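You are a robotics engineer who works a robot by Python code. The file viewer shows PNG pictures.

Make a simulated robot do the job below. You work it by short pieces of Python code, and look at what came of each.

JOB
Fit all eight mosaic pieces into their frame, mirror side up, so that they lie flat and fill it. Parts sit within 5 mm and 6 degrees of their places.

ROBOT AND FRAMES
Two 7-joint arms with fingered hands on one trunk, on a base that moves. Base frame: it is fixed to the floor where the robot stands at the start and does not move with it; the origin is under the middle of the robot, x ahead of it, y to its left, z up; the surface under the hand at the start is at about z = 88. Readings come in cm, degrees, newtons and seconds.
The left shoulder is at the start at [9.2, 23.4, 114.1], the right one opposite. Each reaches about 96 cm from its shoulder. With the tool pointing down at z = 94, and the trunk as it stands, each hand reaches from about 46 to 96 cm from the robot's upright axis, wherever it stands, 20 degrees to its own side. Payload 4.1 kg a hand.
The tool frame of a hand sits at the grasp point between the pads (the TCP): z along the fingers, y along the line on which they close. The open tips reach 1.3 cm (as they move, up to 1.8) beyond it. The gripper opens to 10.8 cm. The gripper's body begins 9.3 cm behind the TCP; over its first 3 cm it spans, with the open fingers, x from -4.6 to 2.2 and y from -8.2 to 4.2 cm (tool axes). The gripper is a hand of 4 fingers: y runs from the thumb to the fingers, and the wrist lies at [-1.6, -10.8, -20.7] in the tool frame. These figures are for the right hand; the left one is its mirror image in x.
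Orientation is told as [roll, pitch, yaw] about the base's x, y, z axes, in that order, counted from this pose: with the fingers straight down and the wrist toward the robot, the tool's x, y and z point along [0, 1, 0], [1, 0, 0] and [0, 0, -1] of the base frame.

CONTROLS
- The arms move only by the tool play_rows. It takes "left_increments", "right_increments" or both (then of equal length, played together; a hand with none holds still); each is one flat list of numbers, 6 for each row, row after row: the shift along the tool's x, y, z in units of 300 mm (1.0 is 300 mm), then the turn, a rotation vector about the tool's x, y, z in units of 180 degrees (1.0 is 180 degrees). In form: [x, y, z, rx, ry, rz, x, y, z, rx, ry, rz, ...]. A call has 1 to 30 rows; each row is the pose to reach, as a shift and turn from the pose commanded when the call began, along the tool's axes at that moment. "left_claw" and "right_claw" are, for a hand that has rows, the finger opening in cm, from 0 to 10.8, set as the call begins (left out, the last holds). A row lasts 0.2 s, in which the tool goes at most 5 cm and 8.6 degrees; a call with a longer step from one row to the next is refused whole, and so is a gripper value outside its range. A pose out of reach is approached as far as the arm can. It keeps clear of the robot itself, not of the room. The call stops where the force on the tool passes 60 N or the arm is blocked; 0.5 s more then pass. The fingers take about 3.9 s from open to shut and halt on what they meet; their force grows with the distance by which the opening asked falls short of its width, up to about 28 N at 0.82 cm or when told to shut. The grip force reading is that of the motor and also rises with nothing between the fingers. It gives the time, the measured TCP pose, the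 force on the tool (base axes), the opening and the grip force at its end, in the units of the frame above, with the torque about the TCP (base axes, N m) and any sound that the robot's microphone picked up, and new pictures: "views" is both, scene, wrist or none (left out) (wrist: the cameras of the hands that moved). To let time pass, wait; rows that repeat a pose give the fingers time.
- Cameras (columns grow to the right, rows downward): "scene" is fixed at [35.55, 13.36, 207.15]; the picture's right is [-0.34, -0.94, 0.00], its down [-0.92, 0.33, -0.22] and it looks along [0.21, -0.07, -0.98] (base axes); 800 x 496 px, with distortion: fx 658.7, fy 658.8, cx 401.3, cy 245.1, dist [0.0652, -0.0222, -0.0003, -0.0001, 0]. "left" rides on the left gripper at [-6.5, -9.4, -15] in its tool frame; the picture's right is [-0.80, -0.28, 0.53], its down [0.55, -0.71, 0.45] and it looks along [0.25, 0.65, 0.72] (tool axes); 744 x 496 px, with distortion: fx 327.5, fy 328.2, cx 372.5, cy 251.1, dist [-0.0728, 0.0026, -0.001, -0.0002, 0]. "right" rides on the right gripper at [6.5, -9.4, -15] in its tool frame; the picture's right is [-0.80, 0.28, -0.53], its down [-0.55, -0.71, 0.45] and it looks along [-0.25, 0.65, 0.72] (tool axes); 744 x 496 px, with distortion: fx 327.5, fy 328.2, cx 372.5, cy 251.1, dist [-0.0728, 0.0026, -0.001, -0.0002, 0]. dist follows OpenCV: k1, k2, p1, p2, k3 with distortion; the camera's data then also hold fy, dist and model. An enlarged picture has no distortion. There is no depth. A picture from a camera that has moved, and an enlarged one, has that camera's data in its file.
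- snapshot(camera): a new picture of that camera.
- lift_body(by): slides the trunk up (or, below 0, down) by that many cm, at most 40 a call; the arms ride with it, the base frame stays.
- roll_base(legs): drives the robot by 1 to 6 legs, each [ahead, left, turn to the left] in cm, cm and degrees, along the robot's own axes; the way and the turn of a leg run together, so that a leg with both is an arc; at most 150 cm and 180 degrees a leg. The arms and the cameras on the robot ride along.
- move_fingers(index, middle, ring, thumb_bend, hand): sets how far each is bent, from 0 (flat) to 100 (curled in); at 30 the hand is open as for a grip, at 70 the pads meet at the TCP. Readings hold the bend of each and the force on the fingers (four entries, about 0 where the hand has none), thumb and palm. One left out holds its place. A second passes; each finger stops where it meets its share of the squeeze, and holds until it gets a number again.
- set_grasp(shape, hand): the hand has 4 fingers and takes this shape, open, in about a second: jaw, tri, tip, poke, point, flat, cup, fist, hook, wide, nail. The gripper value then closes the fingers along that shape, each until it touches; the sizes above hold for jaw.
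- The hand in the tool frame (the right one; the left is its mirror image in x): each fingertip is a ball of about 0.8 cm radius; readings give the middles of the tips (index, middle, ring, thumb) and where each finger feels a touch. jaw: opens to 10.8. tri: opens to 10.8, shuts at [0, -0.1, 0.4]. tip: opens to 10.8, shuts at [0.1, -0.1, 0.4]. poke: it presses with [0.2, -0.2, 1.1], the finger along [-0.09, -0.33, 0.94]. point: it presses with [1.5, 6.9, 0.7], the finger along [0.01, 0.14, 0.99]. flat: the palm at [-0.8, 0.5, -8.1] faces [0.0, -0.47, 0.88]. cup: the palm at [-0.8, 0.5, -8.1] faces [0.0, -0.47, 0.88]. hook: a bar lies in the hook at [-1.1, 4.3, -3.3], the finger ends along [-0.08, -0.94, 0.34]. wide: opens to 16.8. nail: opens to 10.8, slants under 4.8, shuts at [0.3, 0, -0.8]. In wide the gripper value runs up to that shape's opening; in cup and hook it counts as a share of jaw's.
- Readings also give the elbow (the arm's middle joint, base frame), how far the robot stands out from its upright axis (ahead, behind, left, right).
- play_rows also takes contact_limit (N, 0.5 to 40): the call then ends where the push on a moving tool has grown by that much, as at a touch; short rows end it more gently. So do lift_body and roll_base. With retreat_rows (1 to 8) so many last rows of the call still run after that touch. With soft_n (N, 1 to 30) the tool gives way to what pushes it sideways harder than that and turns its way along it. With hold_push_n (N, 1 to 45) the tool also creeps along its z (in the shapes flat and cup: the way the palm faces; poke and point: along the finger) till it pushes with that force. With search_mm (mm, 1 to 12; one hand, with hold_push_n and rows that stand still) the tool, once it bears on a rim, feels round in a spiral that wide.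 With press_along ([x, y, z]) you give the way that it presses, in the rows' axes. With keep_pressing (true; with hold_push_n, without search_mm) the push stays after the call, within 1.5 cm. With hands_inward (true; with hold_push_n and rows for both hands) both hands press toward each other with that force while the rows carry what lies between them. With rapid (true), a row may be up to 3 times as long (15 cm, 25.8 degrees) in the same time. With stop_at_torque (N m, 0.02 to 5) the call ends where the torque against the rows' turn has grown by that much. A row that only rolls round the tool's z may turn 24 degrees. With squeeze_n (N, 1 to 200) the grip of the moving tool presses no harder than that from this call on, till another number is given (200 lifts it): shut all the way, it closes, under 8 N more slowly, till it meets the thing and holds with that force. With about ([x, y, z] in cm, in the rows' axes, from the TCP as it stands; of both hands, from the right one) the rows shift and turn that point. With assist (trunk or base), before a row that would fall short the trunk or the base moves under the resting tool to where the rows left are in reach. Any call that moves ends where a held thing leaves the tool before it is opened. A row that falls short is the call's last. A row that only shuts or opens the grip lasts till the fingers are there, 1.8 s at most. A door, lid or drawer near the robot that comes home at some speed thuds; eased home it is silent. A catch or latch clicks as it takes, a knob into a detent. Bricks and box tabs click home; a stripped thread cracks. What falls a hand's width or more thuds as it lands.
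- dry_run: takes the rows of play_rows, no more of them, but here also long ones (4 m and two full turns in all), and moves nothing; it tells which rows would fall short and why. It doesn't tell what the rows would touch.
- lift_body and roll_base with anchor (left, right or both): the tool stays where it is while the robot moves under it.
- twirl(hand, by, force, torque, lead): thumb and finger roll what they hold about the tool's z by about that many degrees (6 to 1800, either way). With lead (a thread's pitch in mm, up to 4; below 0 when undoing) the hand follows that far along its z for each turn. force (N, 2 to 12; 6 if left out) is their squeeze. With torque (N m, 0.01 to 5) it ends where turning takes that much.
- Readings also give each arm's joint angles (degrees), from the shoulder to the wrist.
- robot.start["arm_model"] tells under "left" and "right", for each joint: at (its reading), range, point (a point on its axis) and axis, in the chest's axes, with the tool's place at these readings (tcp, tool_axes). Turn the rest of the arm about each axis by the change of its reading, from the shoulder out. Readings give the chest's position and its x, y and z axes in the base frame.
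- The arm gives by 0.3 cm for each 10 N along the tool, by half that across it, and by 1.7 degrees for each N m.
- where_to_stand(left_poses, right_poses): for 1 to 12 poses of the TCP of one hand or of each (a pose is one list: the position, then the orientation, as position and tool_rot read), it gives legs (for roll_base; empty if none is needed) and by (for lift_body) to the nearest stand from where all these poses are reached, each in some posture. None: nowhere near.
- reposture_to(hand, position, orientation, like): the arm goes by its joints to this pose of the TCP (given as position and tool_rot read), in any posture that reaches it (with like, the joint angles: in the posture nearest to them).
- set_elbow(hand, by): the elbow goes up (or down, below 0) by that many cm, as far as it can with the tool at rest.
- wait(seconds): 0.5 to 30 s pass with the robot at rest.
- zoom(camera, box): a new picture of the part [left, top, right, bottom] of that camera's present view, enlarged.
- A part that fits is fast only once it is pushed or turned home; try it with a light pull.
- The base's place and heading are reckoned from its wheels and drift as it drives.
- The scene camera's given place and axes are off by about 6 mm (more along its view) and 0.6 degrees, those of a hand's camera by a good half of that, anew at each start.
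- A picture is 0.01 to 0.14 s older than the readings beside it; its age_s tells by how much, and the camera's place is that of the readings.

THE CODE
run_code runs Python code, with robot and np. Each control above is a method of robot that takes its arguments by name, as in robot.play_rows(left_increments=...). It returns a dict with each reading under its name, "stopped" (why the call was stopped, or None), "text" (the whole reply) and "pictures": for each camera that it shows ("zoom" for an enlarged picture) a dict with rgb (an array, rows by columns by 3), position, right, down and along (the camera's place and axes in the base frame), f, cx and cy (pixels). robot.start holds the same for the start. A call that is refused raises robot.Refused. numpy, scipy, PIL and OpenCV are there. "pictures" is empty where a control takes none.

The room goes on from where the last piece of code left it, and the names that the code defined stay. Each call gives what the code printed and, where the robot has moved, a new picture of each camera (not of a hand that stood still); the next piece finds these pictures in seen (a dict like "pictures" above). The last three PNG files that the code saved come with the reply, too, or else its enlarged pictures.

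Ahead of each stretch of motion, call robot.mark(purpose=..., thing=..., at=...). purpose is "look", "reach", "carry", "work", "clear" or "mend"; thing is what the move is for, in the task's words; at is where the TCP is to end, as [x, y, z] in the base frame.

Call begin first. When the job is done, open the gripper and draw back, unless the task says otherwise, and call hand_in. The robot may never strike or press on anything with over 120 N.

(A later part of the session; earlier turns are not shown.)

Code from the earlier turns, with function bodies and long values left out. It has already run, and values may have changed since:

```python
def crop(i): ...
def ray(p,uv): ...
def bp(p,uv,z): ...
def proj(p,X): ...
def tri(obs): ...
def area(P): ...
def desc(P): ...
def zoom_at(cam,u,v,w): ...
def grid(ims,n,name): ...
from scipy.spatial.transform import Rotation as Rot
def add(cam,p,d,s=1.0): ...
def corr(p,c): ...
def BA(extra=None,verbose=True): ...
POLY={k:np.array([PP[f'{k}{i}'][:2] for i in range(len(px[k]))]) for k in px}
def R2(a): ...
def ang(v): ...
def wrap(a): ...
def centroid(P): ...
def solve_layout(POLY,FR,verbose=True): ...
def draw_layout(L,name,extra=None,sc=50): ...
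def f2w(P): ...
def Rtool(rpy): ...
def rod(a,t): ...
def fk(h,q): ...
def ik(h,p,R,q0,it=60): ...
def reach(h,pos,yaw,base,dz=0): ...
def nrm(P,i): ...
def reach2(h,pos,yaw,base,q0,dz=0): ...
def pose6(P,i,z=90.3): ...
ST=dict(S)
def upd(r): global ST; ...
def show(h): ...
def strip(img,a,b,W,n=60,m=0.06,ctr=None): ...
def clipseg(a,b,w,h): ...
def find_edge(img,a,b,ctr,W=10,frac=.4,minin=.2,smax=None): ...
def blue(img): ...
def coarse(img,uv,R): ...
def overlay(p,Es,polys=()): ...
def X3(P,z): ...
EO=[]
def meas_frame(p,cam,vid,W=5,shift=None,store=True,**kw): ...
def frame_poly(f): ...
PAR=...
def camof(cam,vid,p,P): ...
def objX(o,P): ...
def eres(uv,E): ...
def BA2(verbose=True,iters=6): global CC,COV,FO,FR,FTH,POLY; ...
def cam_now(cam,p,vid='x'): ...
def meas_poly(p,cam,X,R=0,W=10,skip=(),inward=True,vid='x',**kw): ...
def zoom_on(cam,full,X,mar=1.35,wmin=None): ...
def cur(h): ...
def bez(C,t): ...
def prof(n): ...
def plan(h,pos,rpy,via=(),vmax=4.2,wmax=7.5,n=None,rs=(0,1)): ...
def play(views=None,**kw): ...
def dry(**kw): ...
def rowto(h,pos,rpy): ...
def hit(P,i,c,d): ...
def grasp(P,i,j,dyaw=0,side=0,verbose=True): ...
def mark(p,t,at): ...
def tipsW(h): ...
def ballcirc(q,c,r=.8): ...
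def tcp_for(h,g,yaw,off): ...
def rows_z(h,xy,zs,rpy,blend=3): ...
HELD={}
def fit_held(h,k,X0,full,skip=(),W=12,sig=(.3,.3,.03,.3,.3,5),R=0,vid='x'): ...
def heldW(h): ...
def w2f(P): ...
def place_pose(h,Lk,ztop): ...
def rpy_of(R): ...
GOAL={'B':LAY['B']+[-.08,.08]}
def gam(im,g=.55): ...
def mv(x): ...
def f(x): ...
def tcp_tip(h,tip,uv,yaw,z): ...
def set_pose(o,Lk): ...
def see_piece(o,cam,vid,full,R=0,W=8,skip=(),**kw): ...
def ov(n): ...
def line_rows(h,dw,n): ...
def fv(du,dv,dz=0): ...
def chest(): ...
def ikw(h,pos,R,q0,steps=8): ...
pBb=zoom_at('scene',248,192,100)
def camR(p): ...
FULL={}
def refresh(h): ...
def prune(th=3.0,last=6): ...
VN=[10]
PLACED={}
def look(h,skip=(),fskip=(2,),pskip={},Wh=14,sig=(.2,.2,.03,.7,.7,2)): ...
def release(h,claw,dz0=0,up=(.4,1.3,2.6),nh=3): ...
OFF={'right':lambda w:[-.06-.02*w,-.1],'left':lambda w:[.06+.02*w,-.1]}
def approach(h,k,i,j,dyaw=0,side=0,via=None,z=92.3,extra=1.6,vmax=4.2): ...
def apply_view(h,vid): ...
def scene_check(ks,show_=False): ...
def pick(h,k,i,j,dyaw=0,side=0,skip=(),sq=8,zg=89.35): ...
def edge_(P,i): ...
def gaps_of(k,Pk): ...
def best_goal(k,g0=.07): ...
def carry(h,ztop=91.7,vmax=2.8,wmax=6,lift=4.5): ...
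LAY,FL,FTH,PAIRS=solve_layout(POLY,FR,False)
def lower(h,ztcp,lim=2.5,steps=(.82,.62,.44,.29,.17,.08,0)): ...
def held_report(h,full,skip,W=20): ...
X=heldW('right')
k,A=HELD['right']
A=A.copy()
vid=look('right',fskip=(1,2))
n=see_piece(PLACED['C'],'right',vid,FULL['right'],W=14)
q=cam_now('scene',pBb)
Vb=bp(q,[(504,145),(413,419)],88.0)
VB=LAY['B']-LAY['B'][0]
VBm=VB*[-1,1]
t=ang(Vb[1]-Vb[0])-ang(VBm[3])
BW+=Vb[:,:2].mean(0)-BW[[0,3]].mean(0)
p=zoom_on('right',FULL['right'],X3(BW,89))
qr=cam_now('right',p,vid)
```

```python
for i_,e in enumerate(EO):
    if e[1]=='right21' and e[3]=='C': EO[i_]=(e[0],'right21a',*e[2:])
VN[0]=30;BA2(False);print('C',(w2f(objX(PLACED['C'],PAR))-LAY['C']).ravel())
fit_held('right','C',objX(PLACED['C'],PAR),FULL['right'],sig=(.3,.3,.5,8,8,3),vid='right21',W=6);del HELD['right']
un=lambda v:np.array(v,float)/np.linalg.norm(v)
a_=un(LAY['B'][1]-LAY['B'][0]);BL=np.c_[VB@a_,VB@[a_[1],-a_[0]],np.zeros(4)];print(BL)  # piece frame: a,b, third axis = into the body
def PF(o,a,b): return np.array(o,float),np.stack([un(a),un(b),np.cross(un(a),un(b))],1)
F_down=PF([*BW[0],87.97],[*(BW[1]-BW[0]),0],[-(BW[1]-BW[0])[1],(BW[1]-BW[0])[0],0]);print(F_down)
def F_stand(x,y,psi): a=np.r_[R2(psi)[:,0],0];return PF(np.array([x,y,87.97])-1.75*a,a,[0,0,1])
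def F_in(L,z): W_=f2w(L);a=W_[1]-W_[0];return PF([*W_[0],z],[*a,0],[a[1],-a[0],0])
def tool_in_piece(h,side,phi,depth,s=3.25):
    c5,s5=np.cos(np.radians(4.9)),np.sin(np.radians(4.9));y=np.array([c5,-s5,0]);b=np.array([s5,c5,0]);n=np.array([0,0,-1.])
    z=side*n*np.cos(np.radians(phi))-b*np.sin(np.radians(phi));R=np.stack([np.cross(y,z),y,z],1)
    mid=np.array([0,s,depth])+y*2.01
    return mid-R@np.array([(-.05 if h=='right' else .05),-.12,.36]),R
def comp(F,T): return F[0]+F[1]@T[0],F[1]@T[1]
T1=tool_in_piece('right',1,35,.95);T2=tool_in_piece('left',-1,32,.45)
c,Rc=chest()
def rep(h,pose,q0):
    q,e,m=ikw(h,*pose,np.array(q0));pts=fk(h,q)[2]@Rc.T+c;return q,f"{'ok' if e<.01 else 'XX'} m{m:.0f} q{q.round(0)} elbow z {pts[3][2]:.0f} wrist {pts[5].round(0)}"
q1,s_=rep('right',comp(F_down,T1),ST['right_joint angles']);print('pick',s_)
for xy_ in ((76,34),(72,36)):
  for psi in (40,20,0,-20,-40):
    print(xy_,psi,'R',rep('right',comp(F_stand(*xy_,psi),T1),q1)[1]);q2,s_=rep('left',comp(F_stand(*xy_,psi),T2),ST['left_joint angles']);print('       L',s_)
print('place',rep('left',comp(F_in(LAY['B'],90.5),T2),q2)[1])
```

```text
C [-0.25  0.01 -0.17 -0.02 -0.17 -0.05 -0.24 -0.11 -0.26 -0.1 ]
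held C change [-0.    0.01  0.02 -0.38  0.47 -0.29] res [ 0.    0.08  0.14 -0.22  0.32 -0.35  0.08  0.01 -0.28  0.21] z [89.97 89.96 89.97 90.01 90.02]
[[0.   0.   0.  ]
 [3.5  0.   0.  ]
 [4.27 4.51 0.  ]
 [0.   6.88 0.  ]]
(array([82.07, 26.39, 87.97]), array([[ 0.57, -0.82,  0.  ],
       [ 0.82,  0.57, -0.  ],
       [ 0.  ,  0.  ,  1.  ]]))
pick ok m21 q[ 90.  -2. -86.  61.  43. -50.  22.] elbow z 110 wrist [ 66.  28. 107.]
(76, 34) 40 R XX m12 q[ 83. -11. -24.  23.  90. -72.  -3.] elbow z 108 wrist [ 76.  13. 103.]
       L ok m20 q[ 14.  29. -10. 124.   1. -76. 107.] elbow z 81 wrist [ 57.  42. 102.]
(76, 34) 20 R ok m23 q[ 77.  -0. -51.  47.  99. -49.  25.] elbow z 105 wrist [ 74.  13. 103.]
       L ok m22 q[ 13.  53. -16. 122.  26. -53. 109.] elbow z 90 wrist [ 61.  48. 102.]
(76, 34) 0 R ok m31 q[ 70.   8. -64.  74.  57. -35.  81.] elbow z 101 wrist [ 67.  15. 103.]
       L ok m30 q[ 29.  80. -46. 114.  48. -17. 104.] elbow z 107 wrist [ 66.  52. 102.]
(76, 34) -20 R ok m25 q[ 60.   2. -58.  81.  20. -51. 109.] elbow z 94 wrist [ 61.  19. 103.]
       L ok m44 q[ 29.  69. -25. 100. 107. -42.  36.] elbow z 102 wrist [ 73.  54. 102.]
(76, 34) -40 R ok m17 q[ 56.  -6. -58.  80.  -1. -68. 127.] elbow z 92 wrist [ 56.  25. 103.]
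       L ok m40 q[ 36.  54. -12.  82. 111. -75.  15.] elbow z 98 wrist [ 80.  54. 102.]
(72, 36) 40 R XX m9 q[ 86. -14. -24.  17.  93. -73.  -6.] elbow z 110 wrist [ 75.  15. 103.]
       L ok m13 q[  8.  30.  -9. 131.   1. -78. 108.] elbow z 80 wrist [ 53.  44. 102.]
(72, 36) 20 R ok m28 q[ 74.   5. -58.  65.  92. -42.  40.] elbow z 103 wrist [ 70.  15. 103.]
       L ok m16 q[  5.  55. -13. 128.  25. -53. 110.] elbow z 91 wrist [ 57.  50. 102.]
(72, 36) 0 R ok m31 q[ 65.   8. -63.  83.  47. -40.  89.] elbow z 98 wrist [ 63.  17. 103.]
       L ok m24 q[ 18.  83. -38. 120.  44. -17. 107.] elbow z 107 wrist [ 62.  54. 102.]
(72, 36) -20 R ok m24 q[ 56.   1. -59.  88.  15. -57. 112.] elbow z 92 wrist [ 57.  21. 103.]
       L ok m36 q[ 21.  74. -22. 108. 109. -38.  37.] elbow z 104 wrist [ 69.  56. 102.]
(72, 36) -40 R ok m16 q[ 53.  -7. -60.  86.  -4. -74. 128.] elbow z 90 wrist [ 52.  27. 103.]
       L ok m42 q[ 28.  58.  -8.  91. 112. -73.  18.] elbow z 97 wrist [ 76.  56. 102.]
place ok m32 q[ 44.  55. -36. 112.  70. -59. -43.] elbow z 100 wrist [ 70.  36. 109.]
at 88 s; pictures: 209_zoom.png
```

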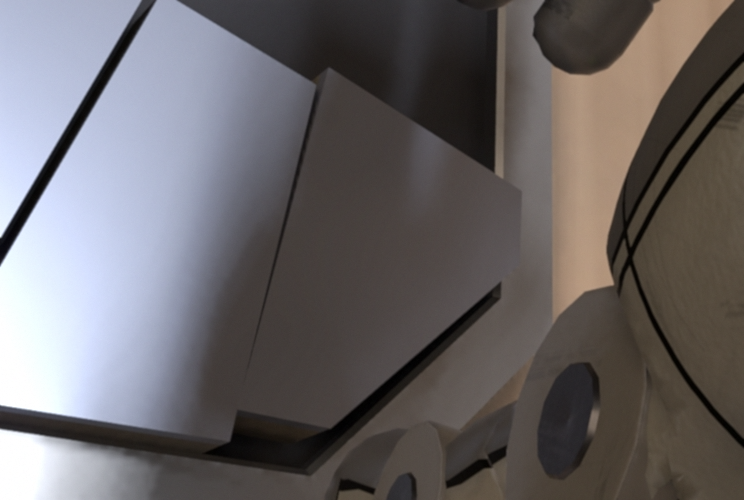

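```python
T1=tool_in_piece('right',1,38,.95);pos,Rt=comp(F_down,T1);p0=cur('right')[0]
rows=plan('right',pos+[0,0,3.2],Rt,via=[p0+[0,0,3],pos+[0,0,7]],vmax=2.6,wmax=5);ps,Rs=comp(F_stand(73,35,15),T1)
d=dry(right=np.vstack([rows,rowto('right',pos,rpy_of(Rt)),rowto('right',ps,rpy_of(Rs))]));print(pos,rpy_of(Rt),ps,rpy_of(Rs))
if 'every row is in reach' in d['text']:
    mark('mend','overturned mosaic piece',pos)
    upd(robot.set_grasp(shape='tip',hand='right'));r=play(right=rows,right_claw=5.5)
    f_=refresh('right');p=zoom_on('right',f_,X3(BW,89),1.8);qr=cam_now('right',p)
    grid([overlay({'rgb':gam(p['rgb'],.7)},[],[proj(qr,X3(BW,z)) for z in (87.97,89.15)]+[proj(qr,objX('fo',PAR))])],1,'a.png')
    print((tipsW('right')-F_down[0])@F_down[1])
```

```text
dry: every row is in reach
right fingertips at the last pose, as now bent (base frame): [[77.1, 36.0, 91.3], [77.3, 34.7, 89.9], [74.6, 27.6, 92.8], [69.7, 32.9, 91.0]]
[80.57 30.05 89.17] [-38.     0.    50.28] [73.69 33.94 91.3 ] [52.   4.9 15. ]
right t 92.2 pos [80.48, 30.26, 92.26] rot [-37.7, 0.3, 50.4] F [0.3, -0.7, 0.8] gap 5.45 grip 0.0 ff [0.0, 0.0, 0.1, 0.0, 0.1, 0.0]
  tips [[0.09, 3.53, 0.38], [-0.95, -0.37, -5.12], [-2.72, -0.77, -6.0], [-0.25, -3.53, 0.26]] q [97.3, 0.3, -92.4, 66.0, 46.7, -49.4, 28.4] elbow [43.21, 2.4, 114.91]
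[[ 5.85  3.02  3.98]
 [ 2.19  5.89  8.97]
 [ 1.72  5.06 10.75]
 [-1.21  3.42  4.3 ]]
at 92 s; pictures: scene, right, a.png
```

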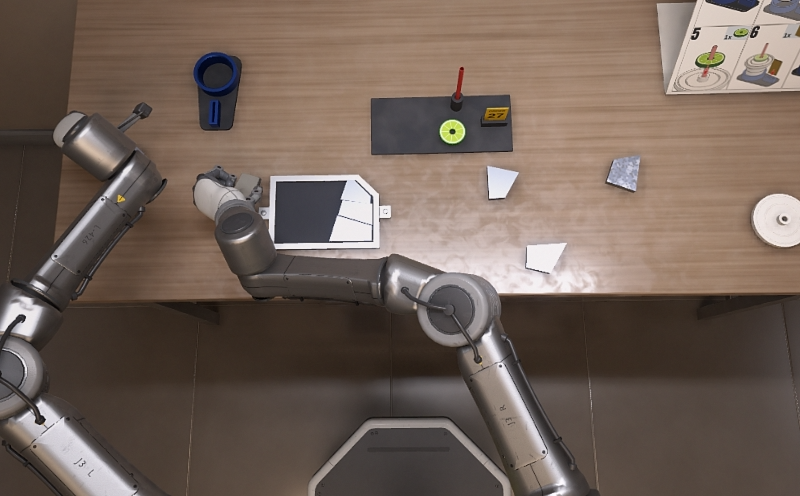

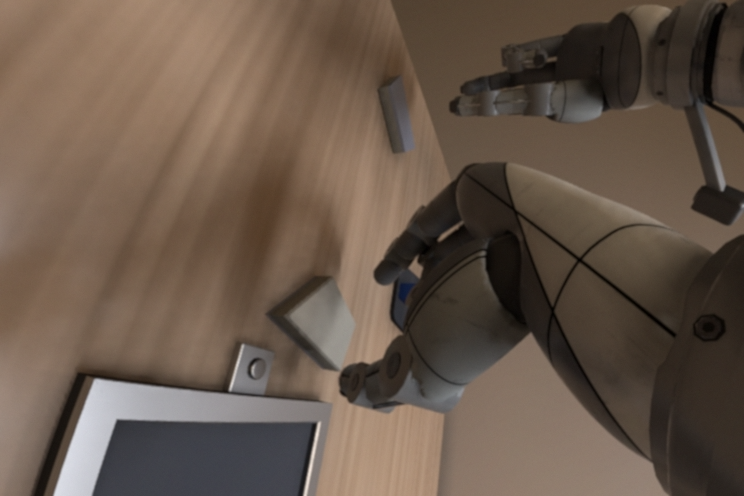

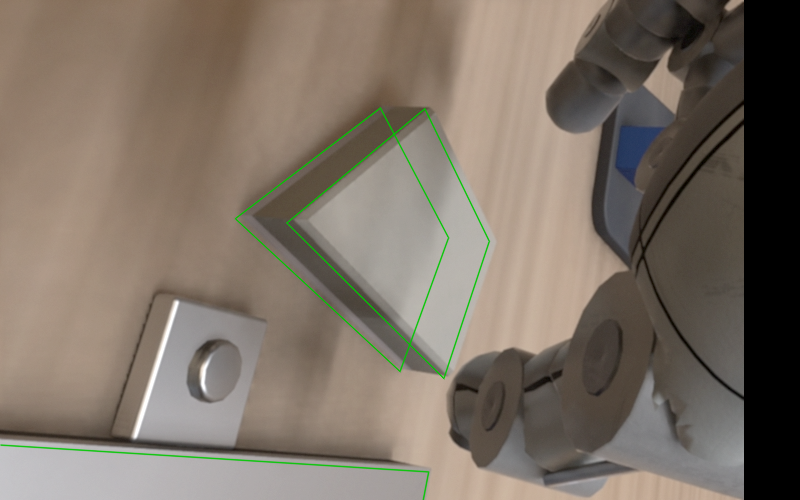

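```python
p0,Ra=cur('right');ax=F_down[1][:,1]
Rn=Rot.from_rotvec(np.radians(-1.6)*ax).as_matrix()@Rt
ti,tt=np.array([.09,3.35,.38]),np.array([-.22,-3.35,.26])
print('index-thumb',(Rn@(ti-tt))@F_down[1])
mid=F_down[0]+F_down[1]@[2.1,3.1,.95];pos=mid-Rn@((ti+tt)/2);print(pos)
zs=pos[2]+np.array([2.6,2.1,1.6,1.15,.8,.55,.38,.25,.13,.02,-.09,-.2])
r=play(right=rows_z('right',pos[:2],zs,Rn),right_claw=5.15,contact_limit=2.5)
f_=refresh('right');p=zoom_on('right',f_,X3(BW,89),1.6);qr=cam_now('right',p)
grid([overlay({'rgb':gam(p['rgb'],.7)},[],[proj(qr,X3(BW,z)) for z in (87.97,89.15)])],1,'a.png')
print((tipsW('right')-F_down[0])@F_down[1])
```

```text
index-thumb [ 6.7 -0.4 -0.1]
[80.53 30.04 89.13]
STOPPED: stopped in row 12 (right hand): the force on the tool changed by as much as was asked; the commanded pose now lies on the row's line, as far along as the tool got
right t 95.2 pos [80.53, 29.94, 89.18] rot [-38.1, -1.6, 50.4] F [-0.2, 0.2, 1.5] gap 5.21 grip 0.1 ff [0.1, 0.1, 0.1, 0.0, 1.0, 0.1]
  tips [[0.02, 3.39, 0.37], [-0.95, -0.37, -5.12], [-2.68, -0.78, -5.89], [-0.31, -3.47, 0.29]] q [93.3, -0.2, -93.5, 65.7, 40.0, -47.9, 32.2] elbow [43.06, 2.06, 112.16]
right_touch [None, None, None, [0.0, -3.81, 1.34]]
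[[ 5.29  2.79  1.01]
 [ 1.64  5.75  5.82]
 [ 1.11  4.91  7.48]
 [-1.57  3.17  1.09]]
at 95 s; pictures: scene, right, a.png
```

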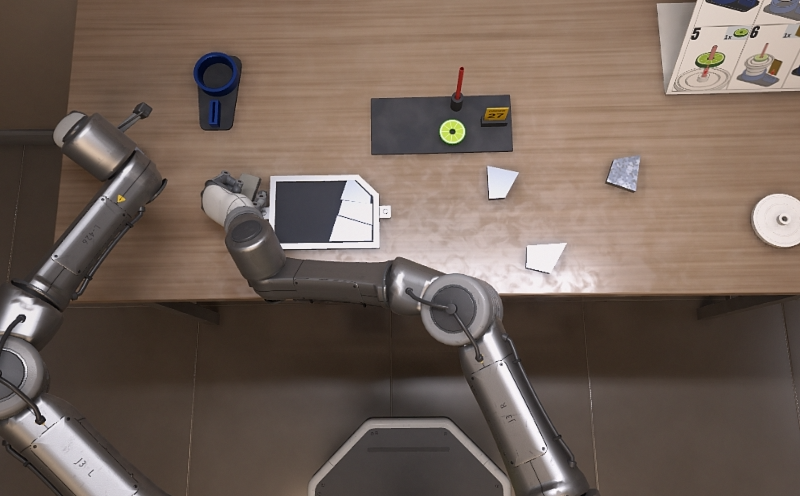

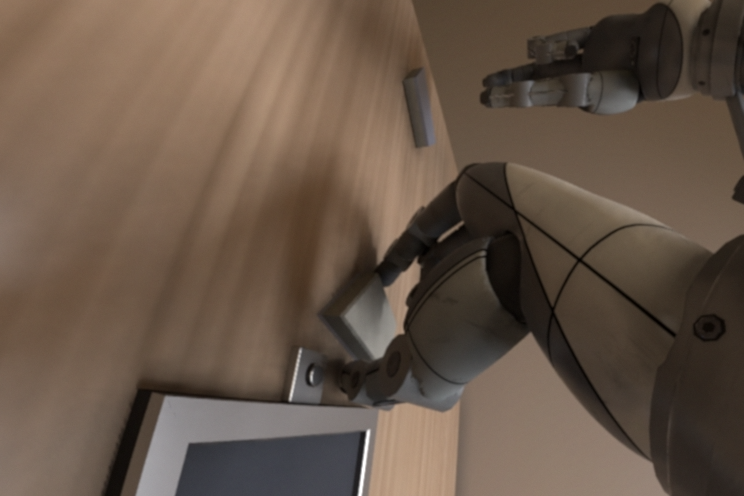

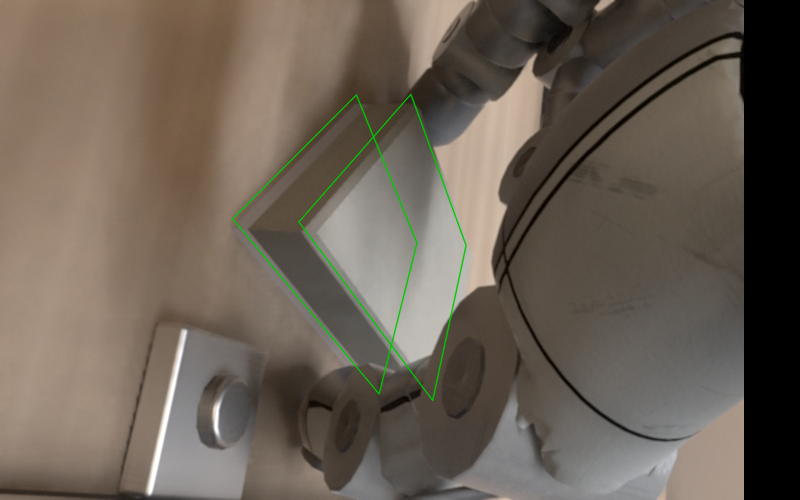

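```python
p0,Ra=cur('right');th=tipsW('right')[3];dR=Rot.from_rotvec(np.radians(1.0)*ax).as_matrix()
row=rowto('right',th+dR@(p0-th)+.1*ax,rpy_of(dR@Ra))
r=play(right=[row]*8,right_claw=0,squeeze_n=8)
f_=refresh('right');box=None
pa=zoom_at('right',365,320,200);print((tipsW('right')-F_down[0])@F_down[1]);pose_a=cur('right')
r=play(right=line_rows('right',[0,0,.6],2));f_=refresh('right');pb=zoom_at('right',365,320,200);pose_b=cur('right')
grid([overlay({'rgb':gam(pa['rgb'],.7)},[],[proj(cam_now('right',pa),X3(BW,z)) for z in (87.97,89.15)]),overlay({'rgb':gam(pb['rgb'],.7)},[],[proj(cam_now('right',pa),X3(BW,z)) for z in (87.97,89.15)])],2,'a.png')
```

```text
right t 97.2 pos [80.29, 29.91, 89.22] rot [-38.1, -0.9, 50.1] F [0.7, 0.9, 2.5] gap 3.58 grip 8.3 ff [11.1, 0.0, 0.0, 0.0, 7.8, 0.0]
  tips [[0.0, 2.62, 0.38], [-0.93, -0.37, -5.87], [-2.7, -0.73, -6.71], [-0.28, -2.55, 0.28]] q [93.7, -0.6, -93.6, 65.4, 41.1, -48.6, 31.5] elbow [43.18, 2.29, 112.56]
right_touch [[0.12, 2.25, 0.73], None, None, [-0.07, -1.86, 0.16]]
[[ 4.67  3.01  1.02]
 [ 1.9   6.41  6.46]
 [ 1.45  5.57  8.21]
 [-0.49  3.32  1.2 ]]
right t 98.1 pos [80.35, 29.96, 89.69] rot [-37.9, -0.6, 50.1] F [-0.2, -0.5, -0.4] gap 3.45 grip 3.3 ff [4.2, 0.0, 0.0, 0.0, 4.3, 0.1]
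  tips [[-0.02, 2.61, 0.49], [-0.92, -0.31, -6.11], [-2.61, -0.49, -6.89], [-0.19, -2.65, 0.3]] q [94.2, -0.4, -93.2, 65.5, 42.0, -48.8, 30.8] elbow [42.96, 2.08, 112.51]
right_touch [[0.01, 1.97, 0.35], None, None, [-0.1, -1.97, 0.27]]
at 98 s; pictures: scene, right, a.png
```

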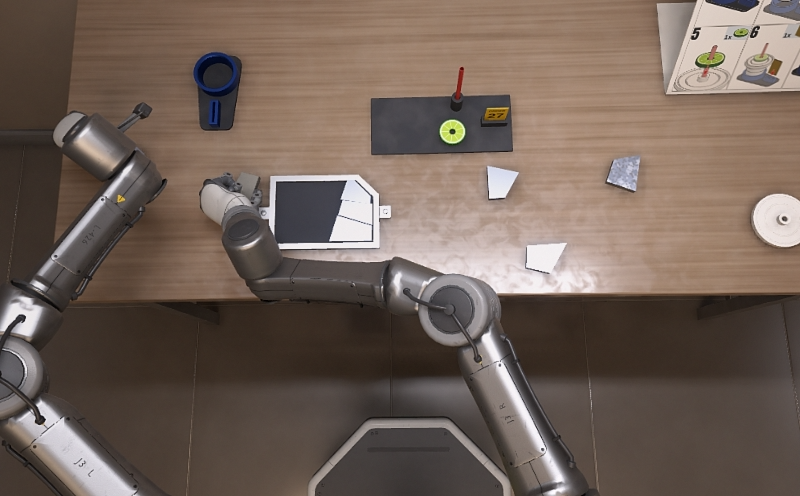

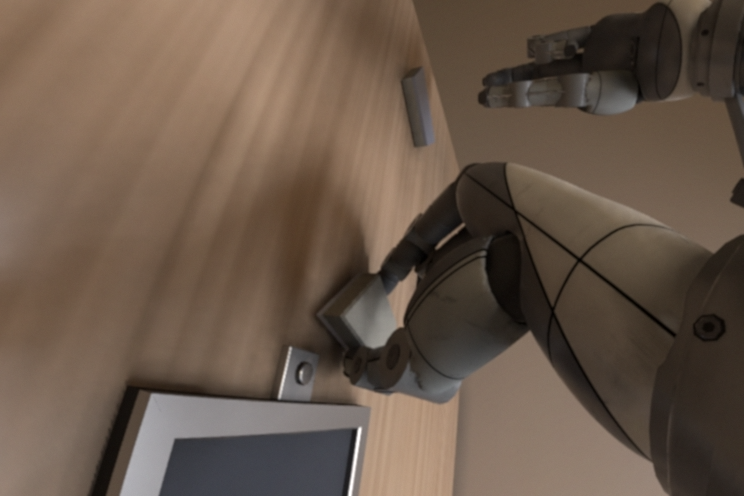

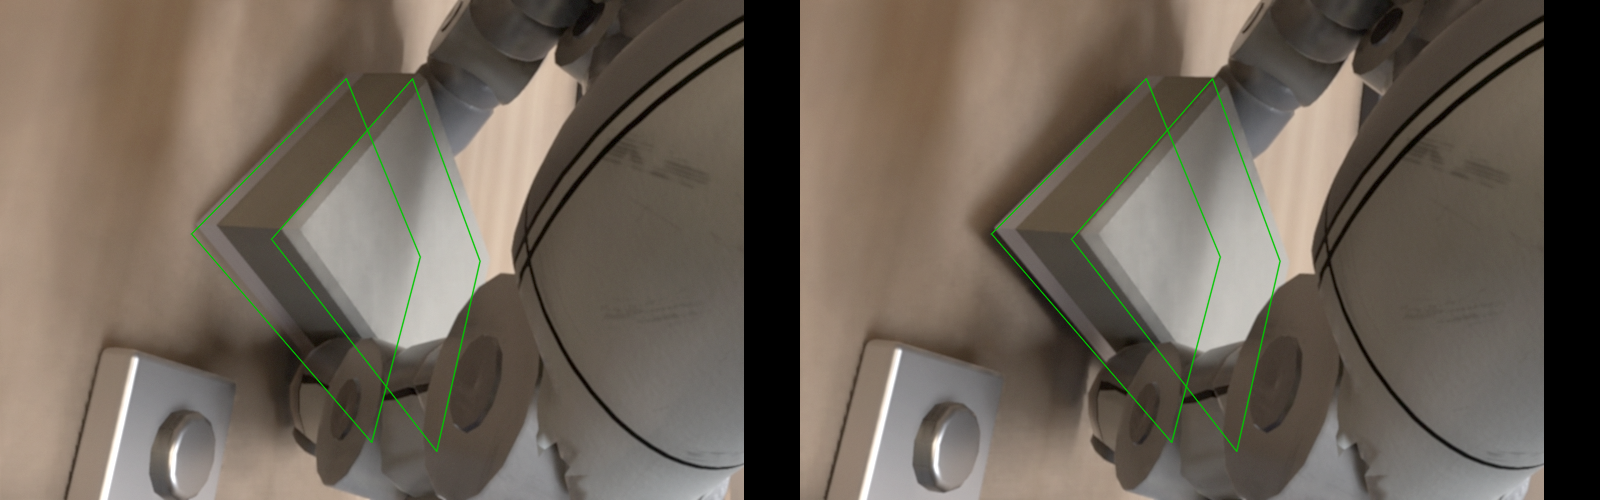

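```python
T1=(F_down[1].T@(pose_a[0]-[0,0,.08]-F_down[0]),F_down[1].T@pose_a[1])
BV=np.vstack([BL,BL+[0,0,1.2]])
def flip_rows(h,T,Fb,ss,clear,floor=87.97):
    p0,Ra=cur(h);Ra_p=Ra@T[1].T;cpt=np.array([1.85,2.95,.7]);ca=p0-Ra_p@T[0]+Ra_p@cpt;cb=Fb[0]+Fb[1]@cpt;rv=Rot.from_matrix(Ra_p.T@Fb[1]).as_rotvec();out=[]
    for s,cl in zip(ss,np.broadcast_to(clear,len(ss))):
        Rp=Ra_p@Rot.from_rotvec(rv*s).as_matrix();o=ca+(cb-ca)*s-Rp@cpt;o[2]+=floor+cl-(BV@Rp.T+o)[:,2].min()
        p,R=comp((o,Rp),T);out.append(rowto(h,p,rpy_of(R)))
    print('turn',np.degrees(np.linalg.norm(rv)));return np.array(out)
FS=F_stand(73.5,35,15)
rows=flip_rows('right',T1,FS,prof(22),.6);d=dry(right=rows)
if 'every row is in reach' in d['text']:
    mark('mend','overturned mosaic piece',comp(FS,T1)[0])
    r=play(right=rows[:11]);f_=refresh('right');pb=zoom_at('right',365,320,200)
    grid([overlay({'rgb':gam(pb['rgb'],.7)},[],[proj(cam_now('right',pa),X3(BW,z)) for z in (87.97,89.15)])],1,'a.png')
```

```text
turn 96.62333571260618
dry: every row is in reach
right fingertips at the last pose, as now bent (base frame): [[76.4, 34.9, 91.6], [75.3, 28.6, 95.2], [75.5, 26.9, 94.3], [71.5, 33.3, 92.0]]
right t 100.6 pos [77.37, 31.95, 92.18] rot [7.2, -5.3, 31.4] F [0.6, 0.2, -0.7] gap 3.45 grip 2.8 ff [3.9, 0.0, 0.0, 0.0, 4.0, 0.0]
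  tips [[-0.02, 2.61, 0.49], [-0.94, -0.36, -6.0], [-2.65, -0.64, -6.81], [-0.19, -2.65, 0.3]] q [89.3, 4.9, -74.3, 66.5, 68.4, -47.4, 37.4] elbow [43.03, -1.88, 111.79]
right_touch [[-0.03, 2.0, 0.37], None, None, [-0.1, -2.05, 0.33]]
at 101 s; pictures: scene, right, a.png
```

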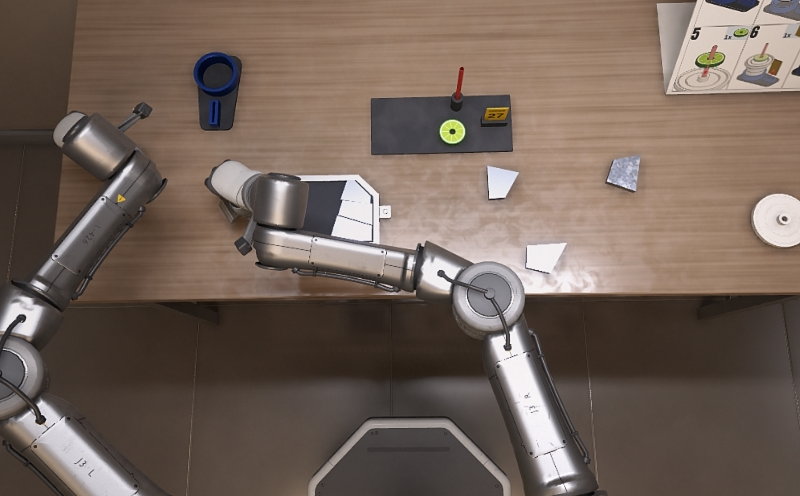

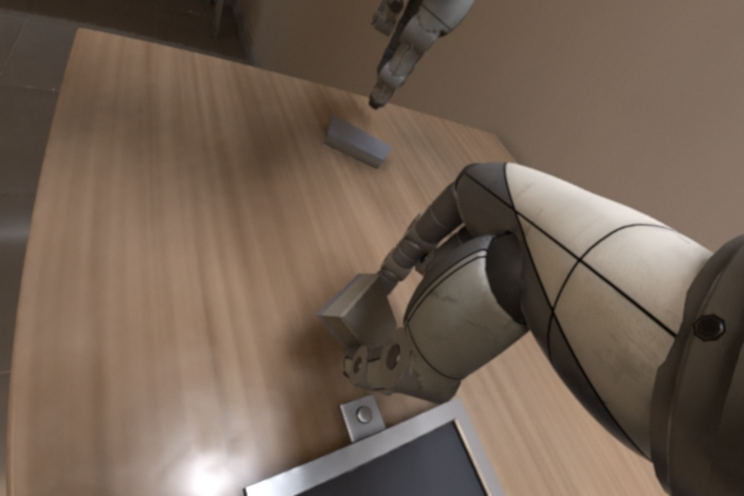

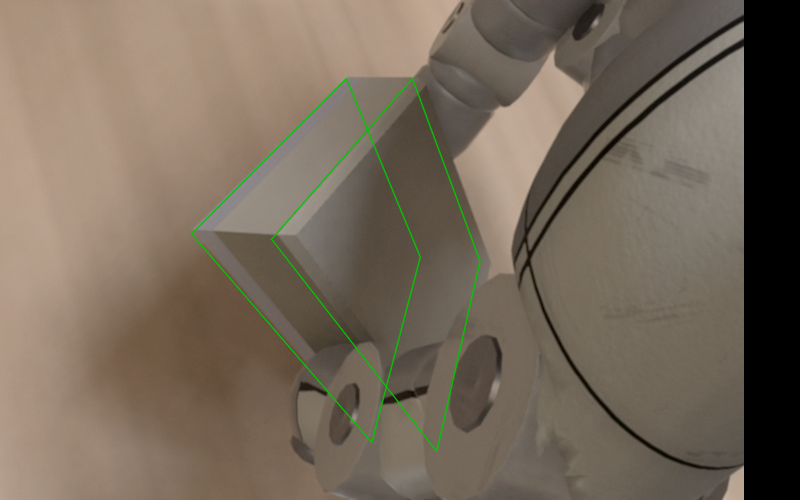

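```python
rows=flip_rows('right',T1,FS,prof(11),np.linspace(.6,.45,11))
r=play(right=rows)
if not r['stopped']:
    r=play(right=line_rows('right',[0,0,-.75],7),contact_limit=2)
f_=refresh('right');pb=zoom_at('right',365,320,200);f2=refresh('left');f3=refresh('scene')
XS=BV@FS[1].T+FS[0];p3=zoom_on('scene',f3,XS)
grid([overlay({'rgb':gam(pb['rgb'],.7)},[],[proj(cam_now('right',pa),X3(BW,z)) for z in (87.97,89.15)]),overlay({'rgb':gam(p3['rgb'],.7)},[],[proj(cam_now('scene',p3),XS[:4]),proj(cam_now('scene',p3),XS[4:])])],2,'a.png')
p0,Ra=cur('right');Rp=Ra@T1[1].T;print(BV@Rp.T+p0-Rp@T1[0])
```

```text
turn 48.492633043587276
right t 103.3 pos [73.87, 34.04, 91.79] rot [51.8, 5.0, 14.3] F [-0.2, -0.7, -0.6] gap 3.45 grip 3.6 ff [4.0, 0.0, 0.0, 0.1, 4.0, 0.0]
  tips [[-0.02, 2.61, 0.49], [-0.94, -0.36, -6.0], [-2.65, -0.64, -6.81], [-0.19, -2.65, 0.3]] q [74.6, 7.9, -61.7, 71.4, 80.5, -39.9, 55.3] elbow [41.13, -6.44, 103.48]
right_touch [[-0.04, 1.99, 0.45], None, None, [-0.17, -2.02, 0.35]]
STOPPED: stopped in row 7 (right hand): the force on the tool changed by as much as was asked; the commanded pose now lies on the row's line, as far along as the tool got
right t 105.1 pos [74.0, 33.95, 91.29] rot [51.8, 4.9, 14.3] F [-0.3, -0.6, 0.1] gap 3.48 grip 3.6 ff [4.3, 0.0, 0.0, 0.0, 4.3, 0.0]
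  tips [[-0.01, 2.54, 0.45], [-0.94, -0.36, -6.0], [-2.65, -0.64, -6.81], [-0.19, -2.65, 0.3]] q [74.3, 7.6, -61.7, 70.9, 80.5, -39.8, 54.7] elbow [40.92, -6.22, 102.97]
right_touch [[-0.04, 2.08, 0.45], None, None, [-0.08, -2.01, 0.28]]
[[71.81 34.61 88.  ]
 [75.19 35.52 88.  ]
 [75.93 35.71 92.51]
 [71.81 34.6  94.87]
 [72.12 33.45 88.  ]
 [75.5  34.36 88.  ]
 [76.24 34.55 92.51]
 [72.12 33.44 94.87]]
at 105 s; pictures: scene, right, a.png
```

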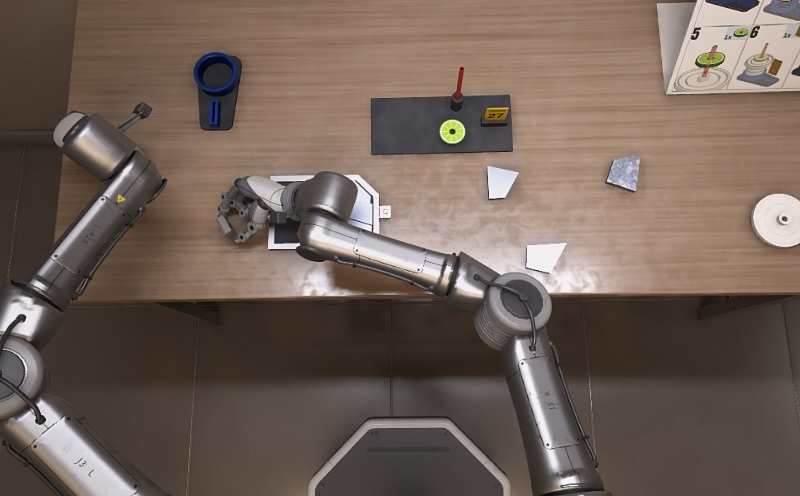

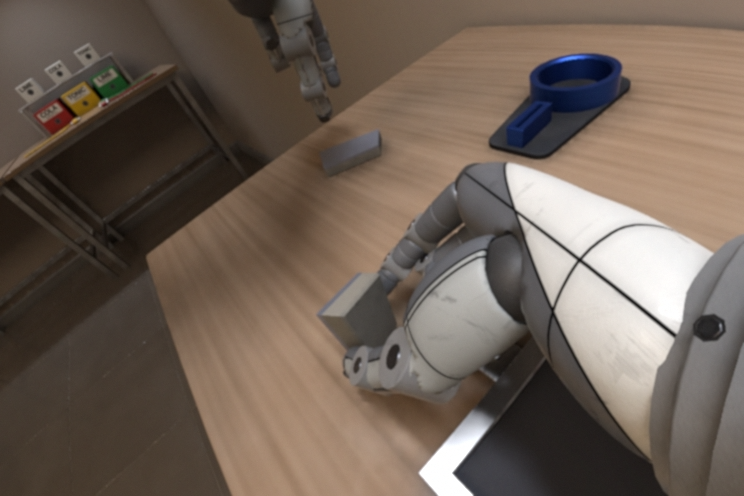

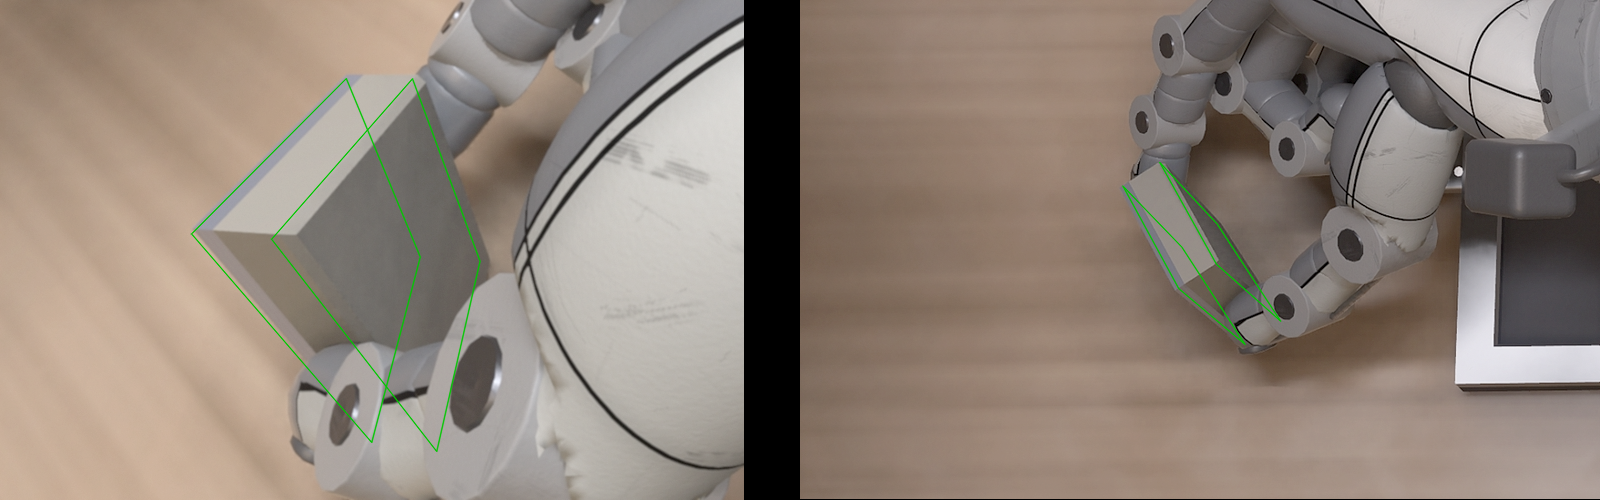

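```python
p0,Ra=cur('right');mark('clear','mosaic piece',p0-6*Ra[:,2])
rows=[[0,0,-z/30,0,0,0] for z in (0,0,0,0,0,.5,1.6,3.2,4.8,6)]
r=play(right=rows,right_claw=6.2)
f3=refresh('scene');p3=zoom_on('scene',f3,XS);f_=refresh('right');p4=zoom_on('right',f_,XS)
grid([overlay({'rgb':gam(p['rgb'],.7)},[],[proj(cam_now(c_,p),XS[:4]),proj(cam_now(c_,p),XS[4:])]) for c_,p in (('scene',p3),('right',p4))],2,'a.png')
```

```text
right t 108.8 pos [75.52, 29.42, 95.12] rot [51.8, 4.9, 14.3] F [0.0, 0.1, 0.7] gap 6.58 grip 0.1 ff [0.0, 0.0, 0.1, 0.1, 0.0, 0.0]
  tips [[-0.06, 3.78, 0.47], [-0.88, -0.38, -5.04], [-2.74, -0.68, -5.98], [-0.47, -3.87, 0.3]] q [76.1, 11.6, -57.6, 70.8, 86.2, -44.3, 49.9] elbow [41.07, -8.74, 105.23]
at 109 s; pictures: scene, right, a.png
```

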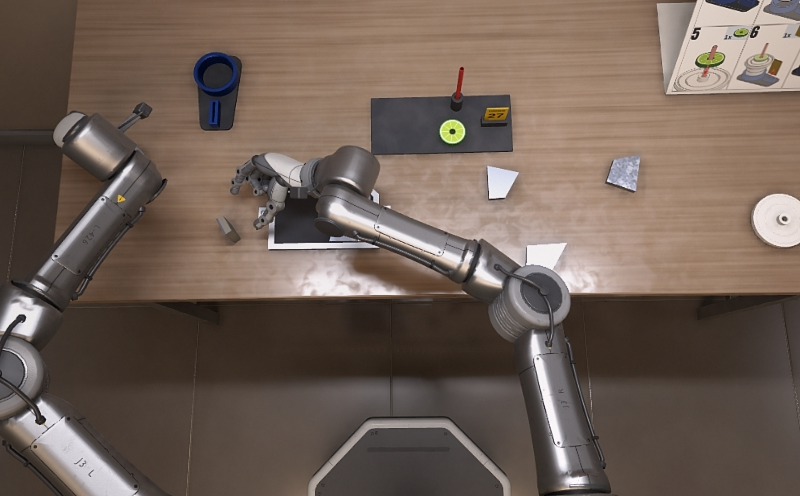

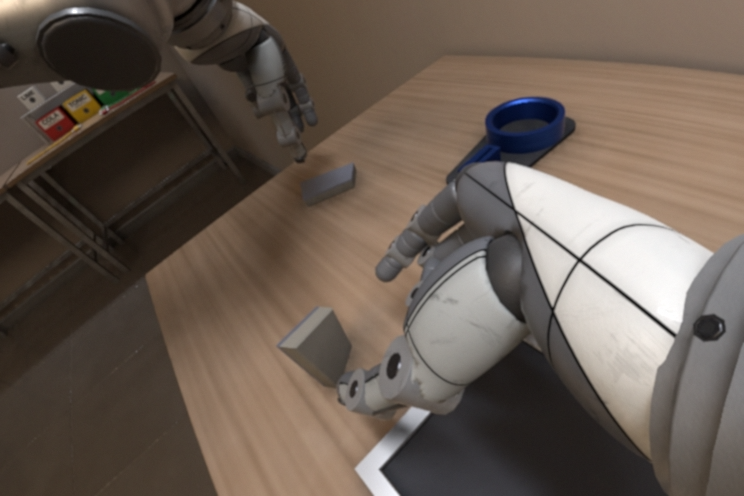

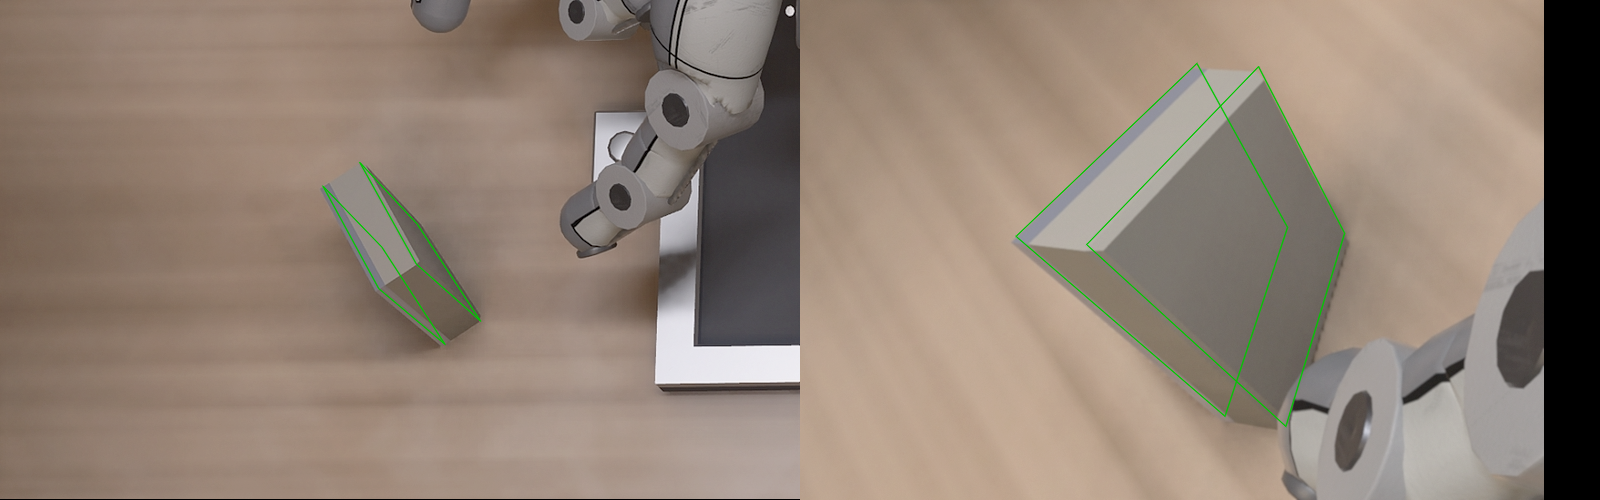

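```python
T2=tool_in_piece('left',-1,38,.48,s=3.2);posL,RL=comp(FS,T2);preL=posL-4.5*RL[:,2]
gG,yG,wG=grasp(POLY['G'],3,1,dyaw=2);xy=tcp_for('right',gG,yG,OFF['right'](wG));refresh('left');p0=cur('right')[0]
rowsR=plan('right',[*xy,92.3],[0,0,yG],via=[p0+[-4,-10,7],[*xy,100]],vmax=4,rs=(0,.8));n=len(rowsR)
rowsL=plan('left',preL,RL,via=[cur('left')[0]+[-3,0,4],posL-14*RL[:,2]],n=n,rs=(0,.9))
pp,Rp=comp(F_in(LAY['B'],90.6),T2);print(n,posL,rpy_of(RL),pp,rpy_of(Rp))
d=dry(right=rowsR,left=rowsL);d2=dry(left=np.vstack([rowsL,rowto('left',posL,rpy_of(RL)),rowto('left',pp+[0,0,2],rpy_of(Rp)),rowto('left',pp,rpy_of(Rp))]))
if all('every row is in reach' in x['text'] for x in (d,d2)):
    mark('mend','overturned mosaic piece',posL)
    upd(robot.set_grasp(shape='tri',hand='right'));upd(robot.set_grasp(shape='tip',hand='left'))
    r=play(right=rowsR,left=rowsL,right_claw=round(wG+1.6,1),left_claw=6.2)
    f_=refresh('left');p4=zoom_on('left',f_,XS)
    grid([overlay({'rgb':gam(p4['rgb'],.7)},[],[proj(cam_now('left',p4),XS[:4]),proj(cam_now('left',p4),XS[4:])])],1,'a.png')
```

```text
fingers at 2.75 of 4.60, thumb at 4.10 of 7.07, width 4.98 yaw 51.8 [ 59.79 -37.87]
21 [73.94 34.88 91.25] [-52.    4.9  15. ] [76.31 22.7  90.37] [  38.      0.   -104.15]
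dry: every row is in reach
left fingertips at the last pose, as now bent (base frame): [[77.1, 38.6, 94.2], [76.7, 39.7, 92.8], [70.9, 44.5, 95.7], [69.3, 37.4, 93.9]]
right fingertips at the last pose, as now bent (base frame): [[61.9, -34.6, 91.5], [59.9, -38.4, 97.1], [61.1, -39.8, 98.0], [57.3, -40.8, 91.7]]
dry: every row is in reach
left fingertips at the last pose, as now bent (base frame): [[74.7, 19.1, 89.6], [76.1, 18.8, 90.7], [74.8, 23.8, 96.8], [77.6, 26.4, 90.5]]
left t 116.2 pos [72.98, 38.46, 94.07] rot [-51.8, 4.6, 14.9] F [-0.6, -0.1, -0.1] gap 6.48 grip 0.0 ff [0.0, 0.0, 0.1, 0.1, 0.0, 0.0]
  tips [[0.01, 3.89, 0.42], [1.04, -0.43, -5.05], [2.64, -0.66, -6.0], [0.38, -3.93, 0.25]] q [45.3, 97.3, -73.6, 123.4, 3.7, -22.1, 160.3] elbow [38.99, 77.36, 118.2]
right t 116.2 pos [59.38, -37.7, 91.9] rot [0.1, 0.0, 51.4] F [0.5, 0.5, -0.6] gap 6.55 grip 0.0 ff [0.1, 0.1, 0.0, 0.1, 0.0, 0.0]
  tips [[0.89, 4.13, 0.44], [-0.96, 4.11, 0.44], [-2.77, -0.82, -6.01], [-0.39, -4.07, 0.39]] q [63.0, 60.1, -41.8, 63.9, 107.2, -81.6, -56.9] elbow [21.49, -34.55, 110.16]
at 116 s; pictures: scene, right, left, a.png
```

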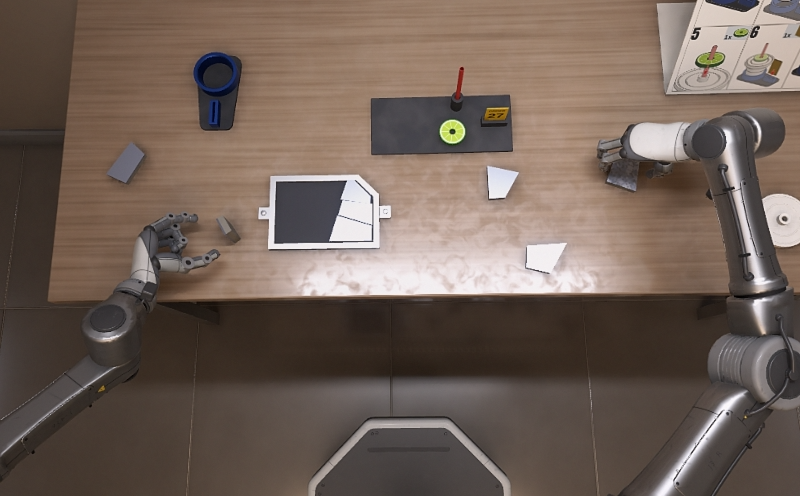

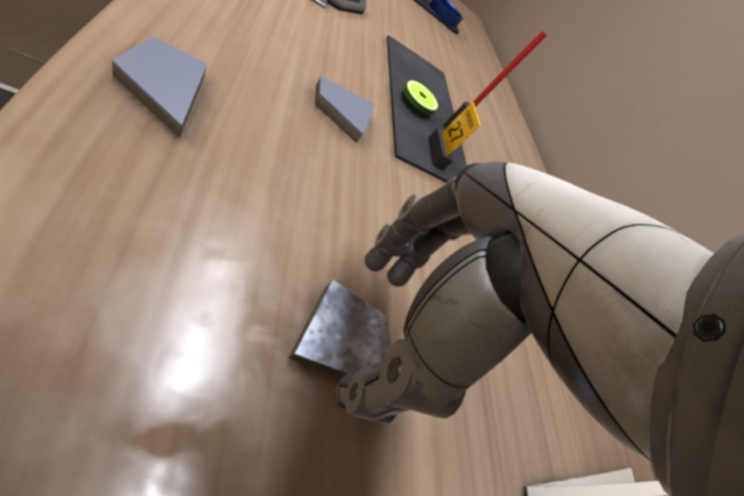

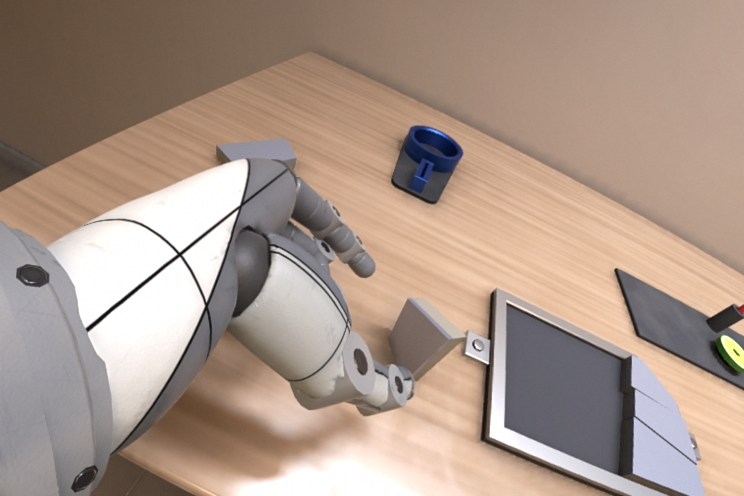

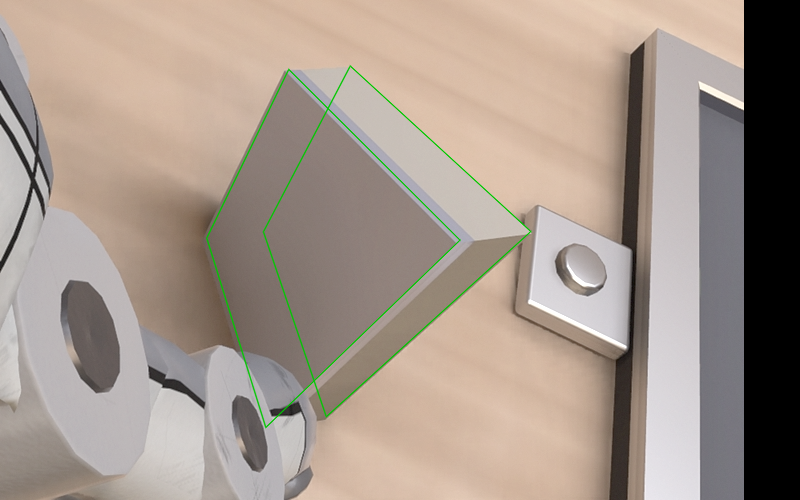

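```python
ti,tt=np.array([0,2.55,.42]),np.array([.2,-2.7,.3])
Rn=Rot.from_rotvec(np.radians(2.4)*np.array([0,0,1])).as_matrix()@RL;print((Rn@(ti-tt))@FS[1])
posL=FS[0]+FS[1]@[1.98,3.05,.5]-Rn@((ti+tt)/2)
rows=plan('left',posL,Rn,vmax=.7,rs=(0,.5))
r=play(left=rows,left_claw=5.6);f_=refresh('left');print((tipsW('left')-FS[0])@FS[1])
p4=zoom_on('left',f_,XS);f3=refresh('scene');p3=zoom_on('scene',f3,XS)
grid([overlay({'rgb':gam(p['rgb'],.7)},[],[proj(cam_now(c_,p),XS[:4]),proj(cam_now(c_,p),XS[4:])]) for c_,p in (('scene',p3),('left',p4))],2,'a.png')
```

```text
[ 5.24 -0.37 -0.  ]
left t 118.3 pos [74.08, 34.83, 91.31] rot [-52.2, 5.1, 17.3] F [-1.3, -0.4, 0.1] gap 5.63 grip 0.1 ff [0.0, 0.0, 0.1, 0.0, 0.0, 0.1]
  tips [[0.02, 3.55, 0.4], [0.97, -0.49, -5.18], [2.65, -0.82, -6.08], [0.29, -3.69, 0.31]] q [39.9, 88.0, -67.0, 123.0, 6.5, -31.7, 155.6] elbow [41.64, 76.05, 113.49]
[[ 5.67  2.67  0.46]
 [ 1.7   5.71 -4.37]
 [ 1.24  4.98 -6.1 ]
 [-1.56  3.18  0.5 ]]
at 118 s; pictures: scene, left, a.png
```

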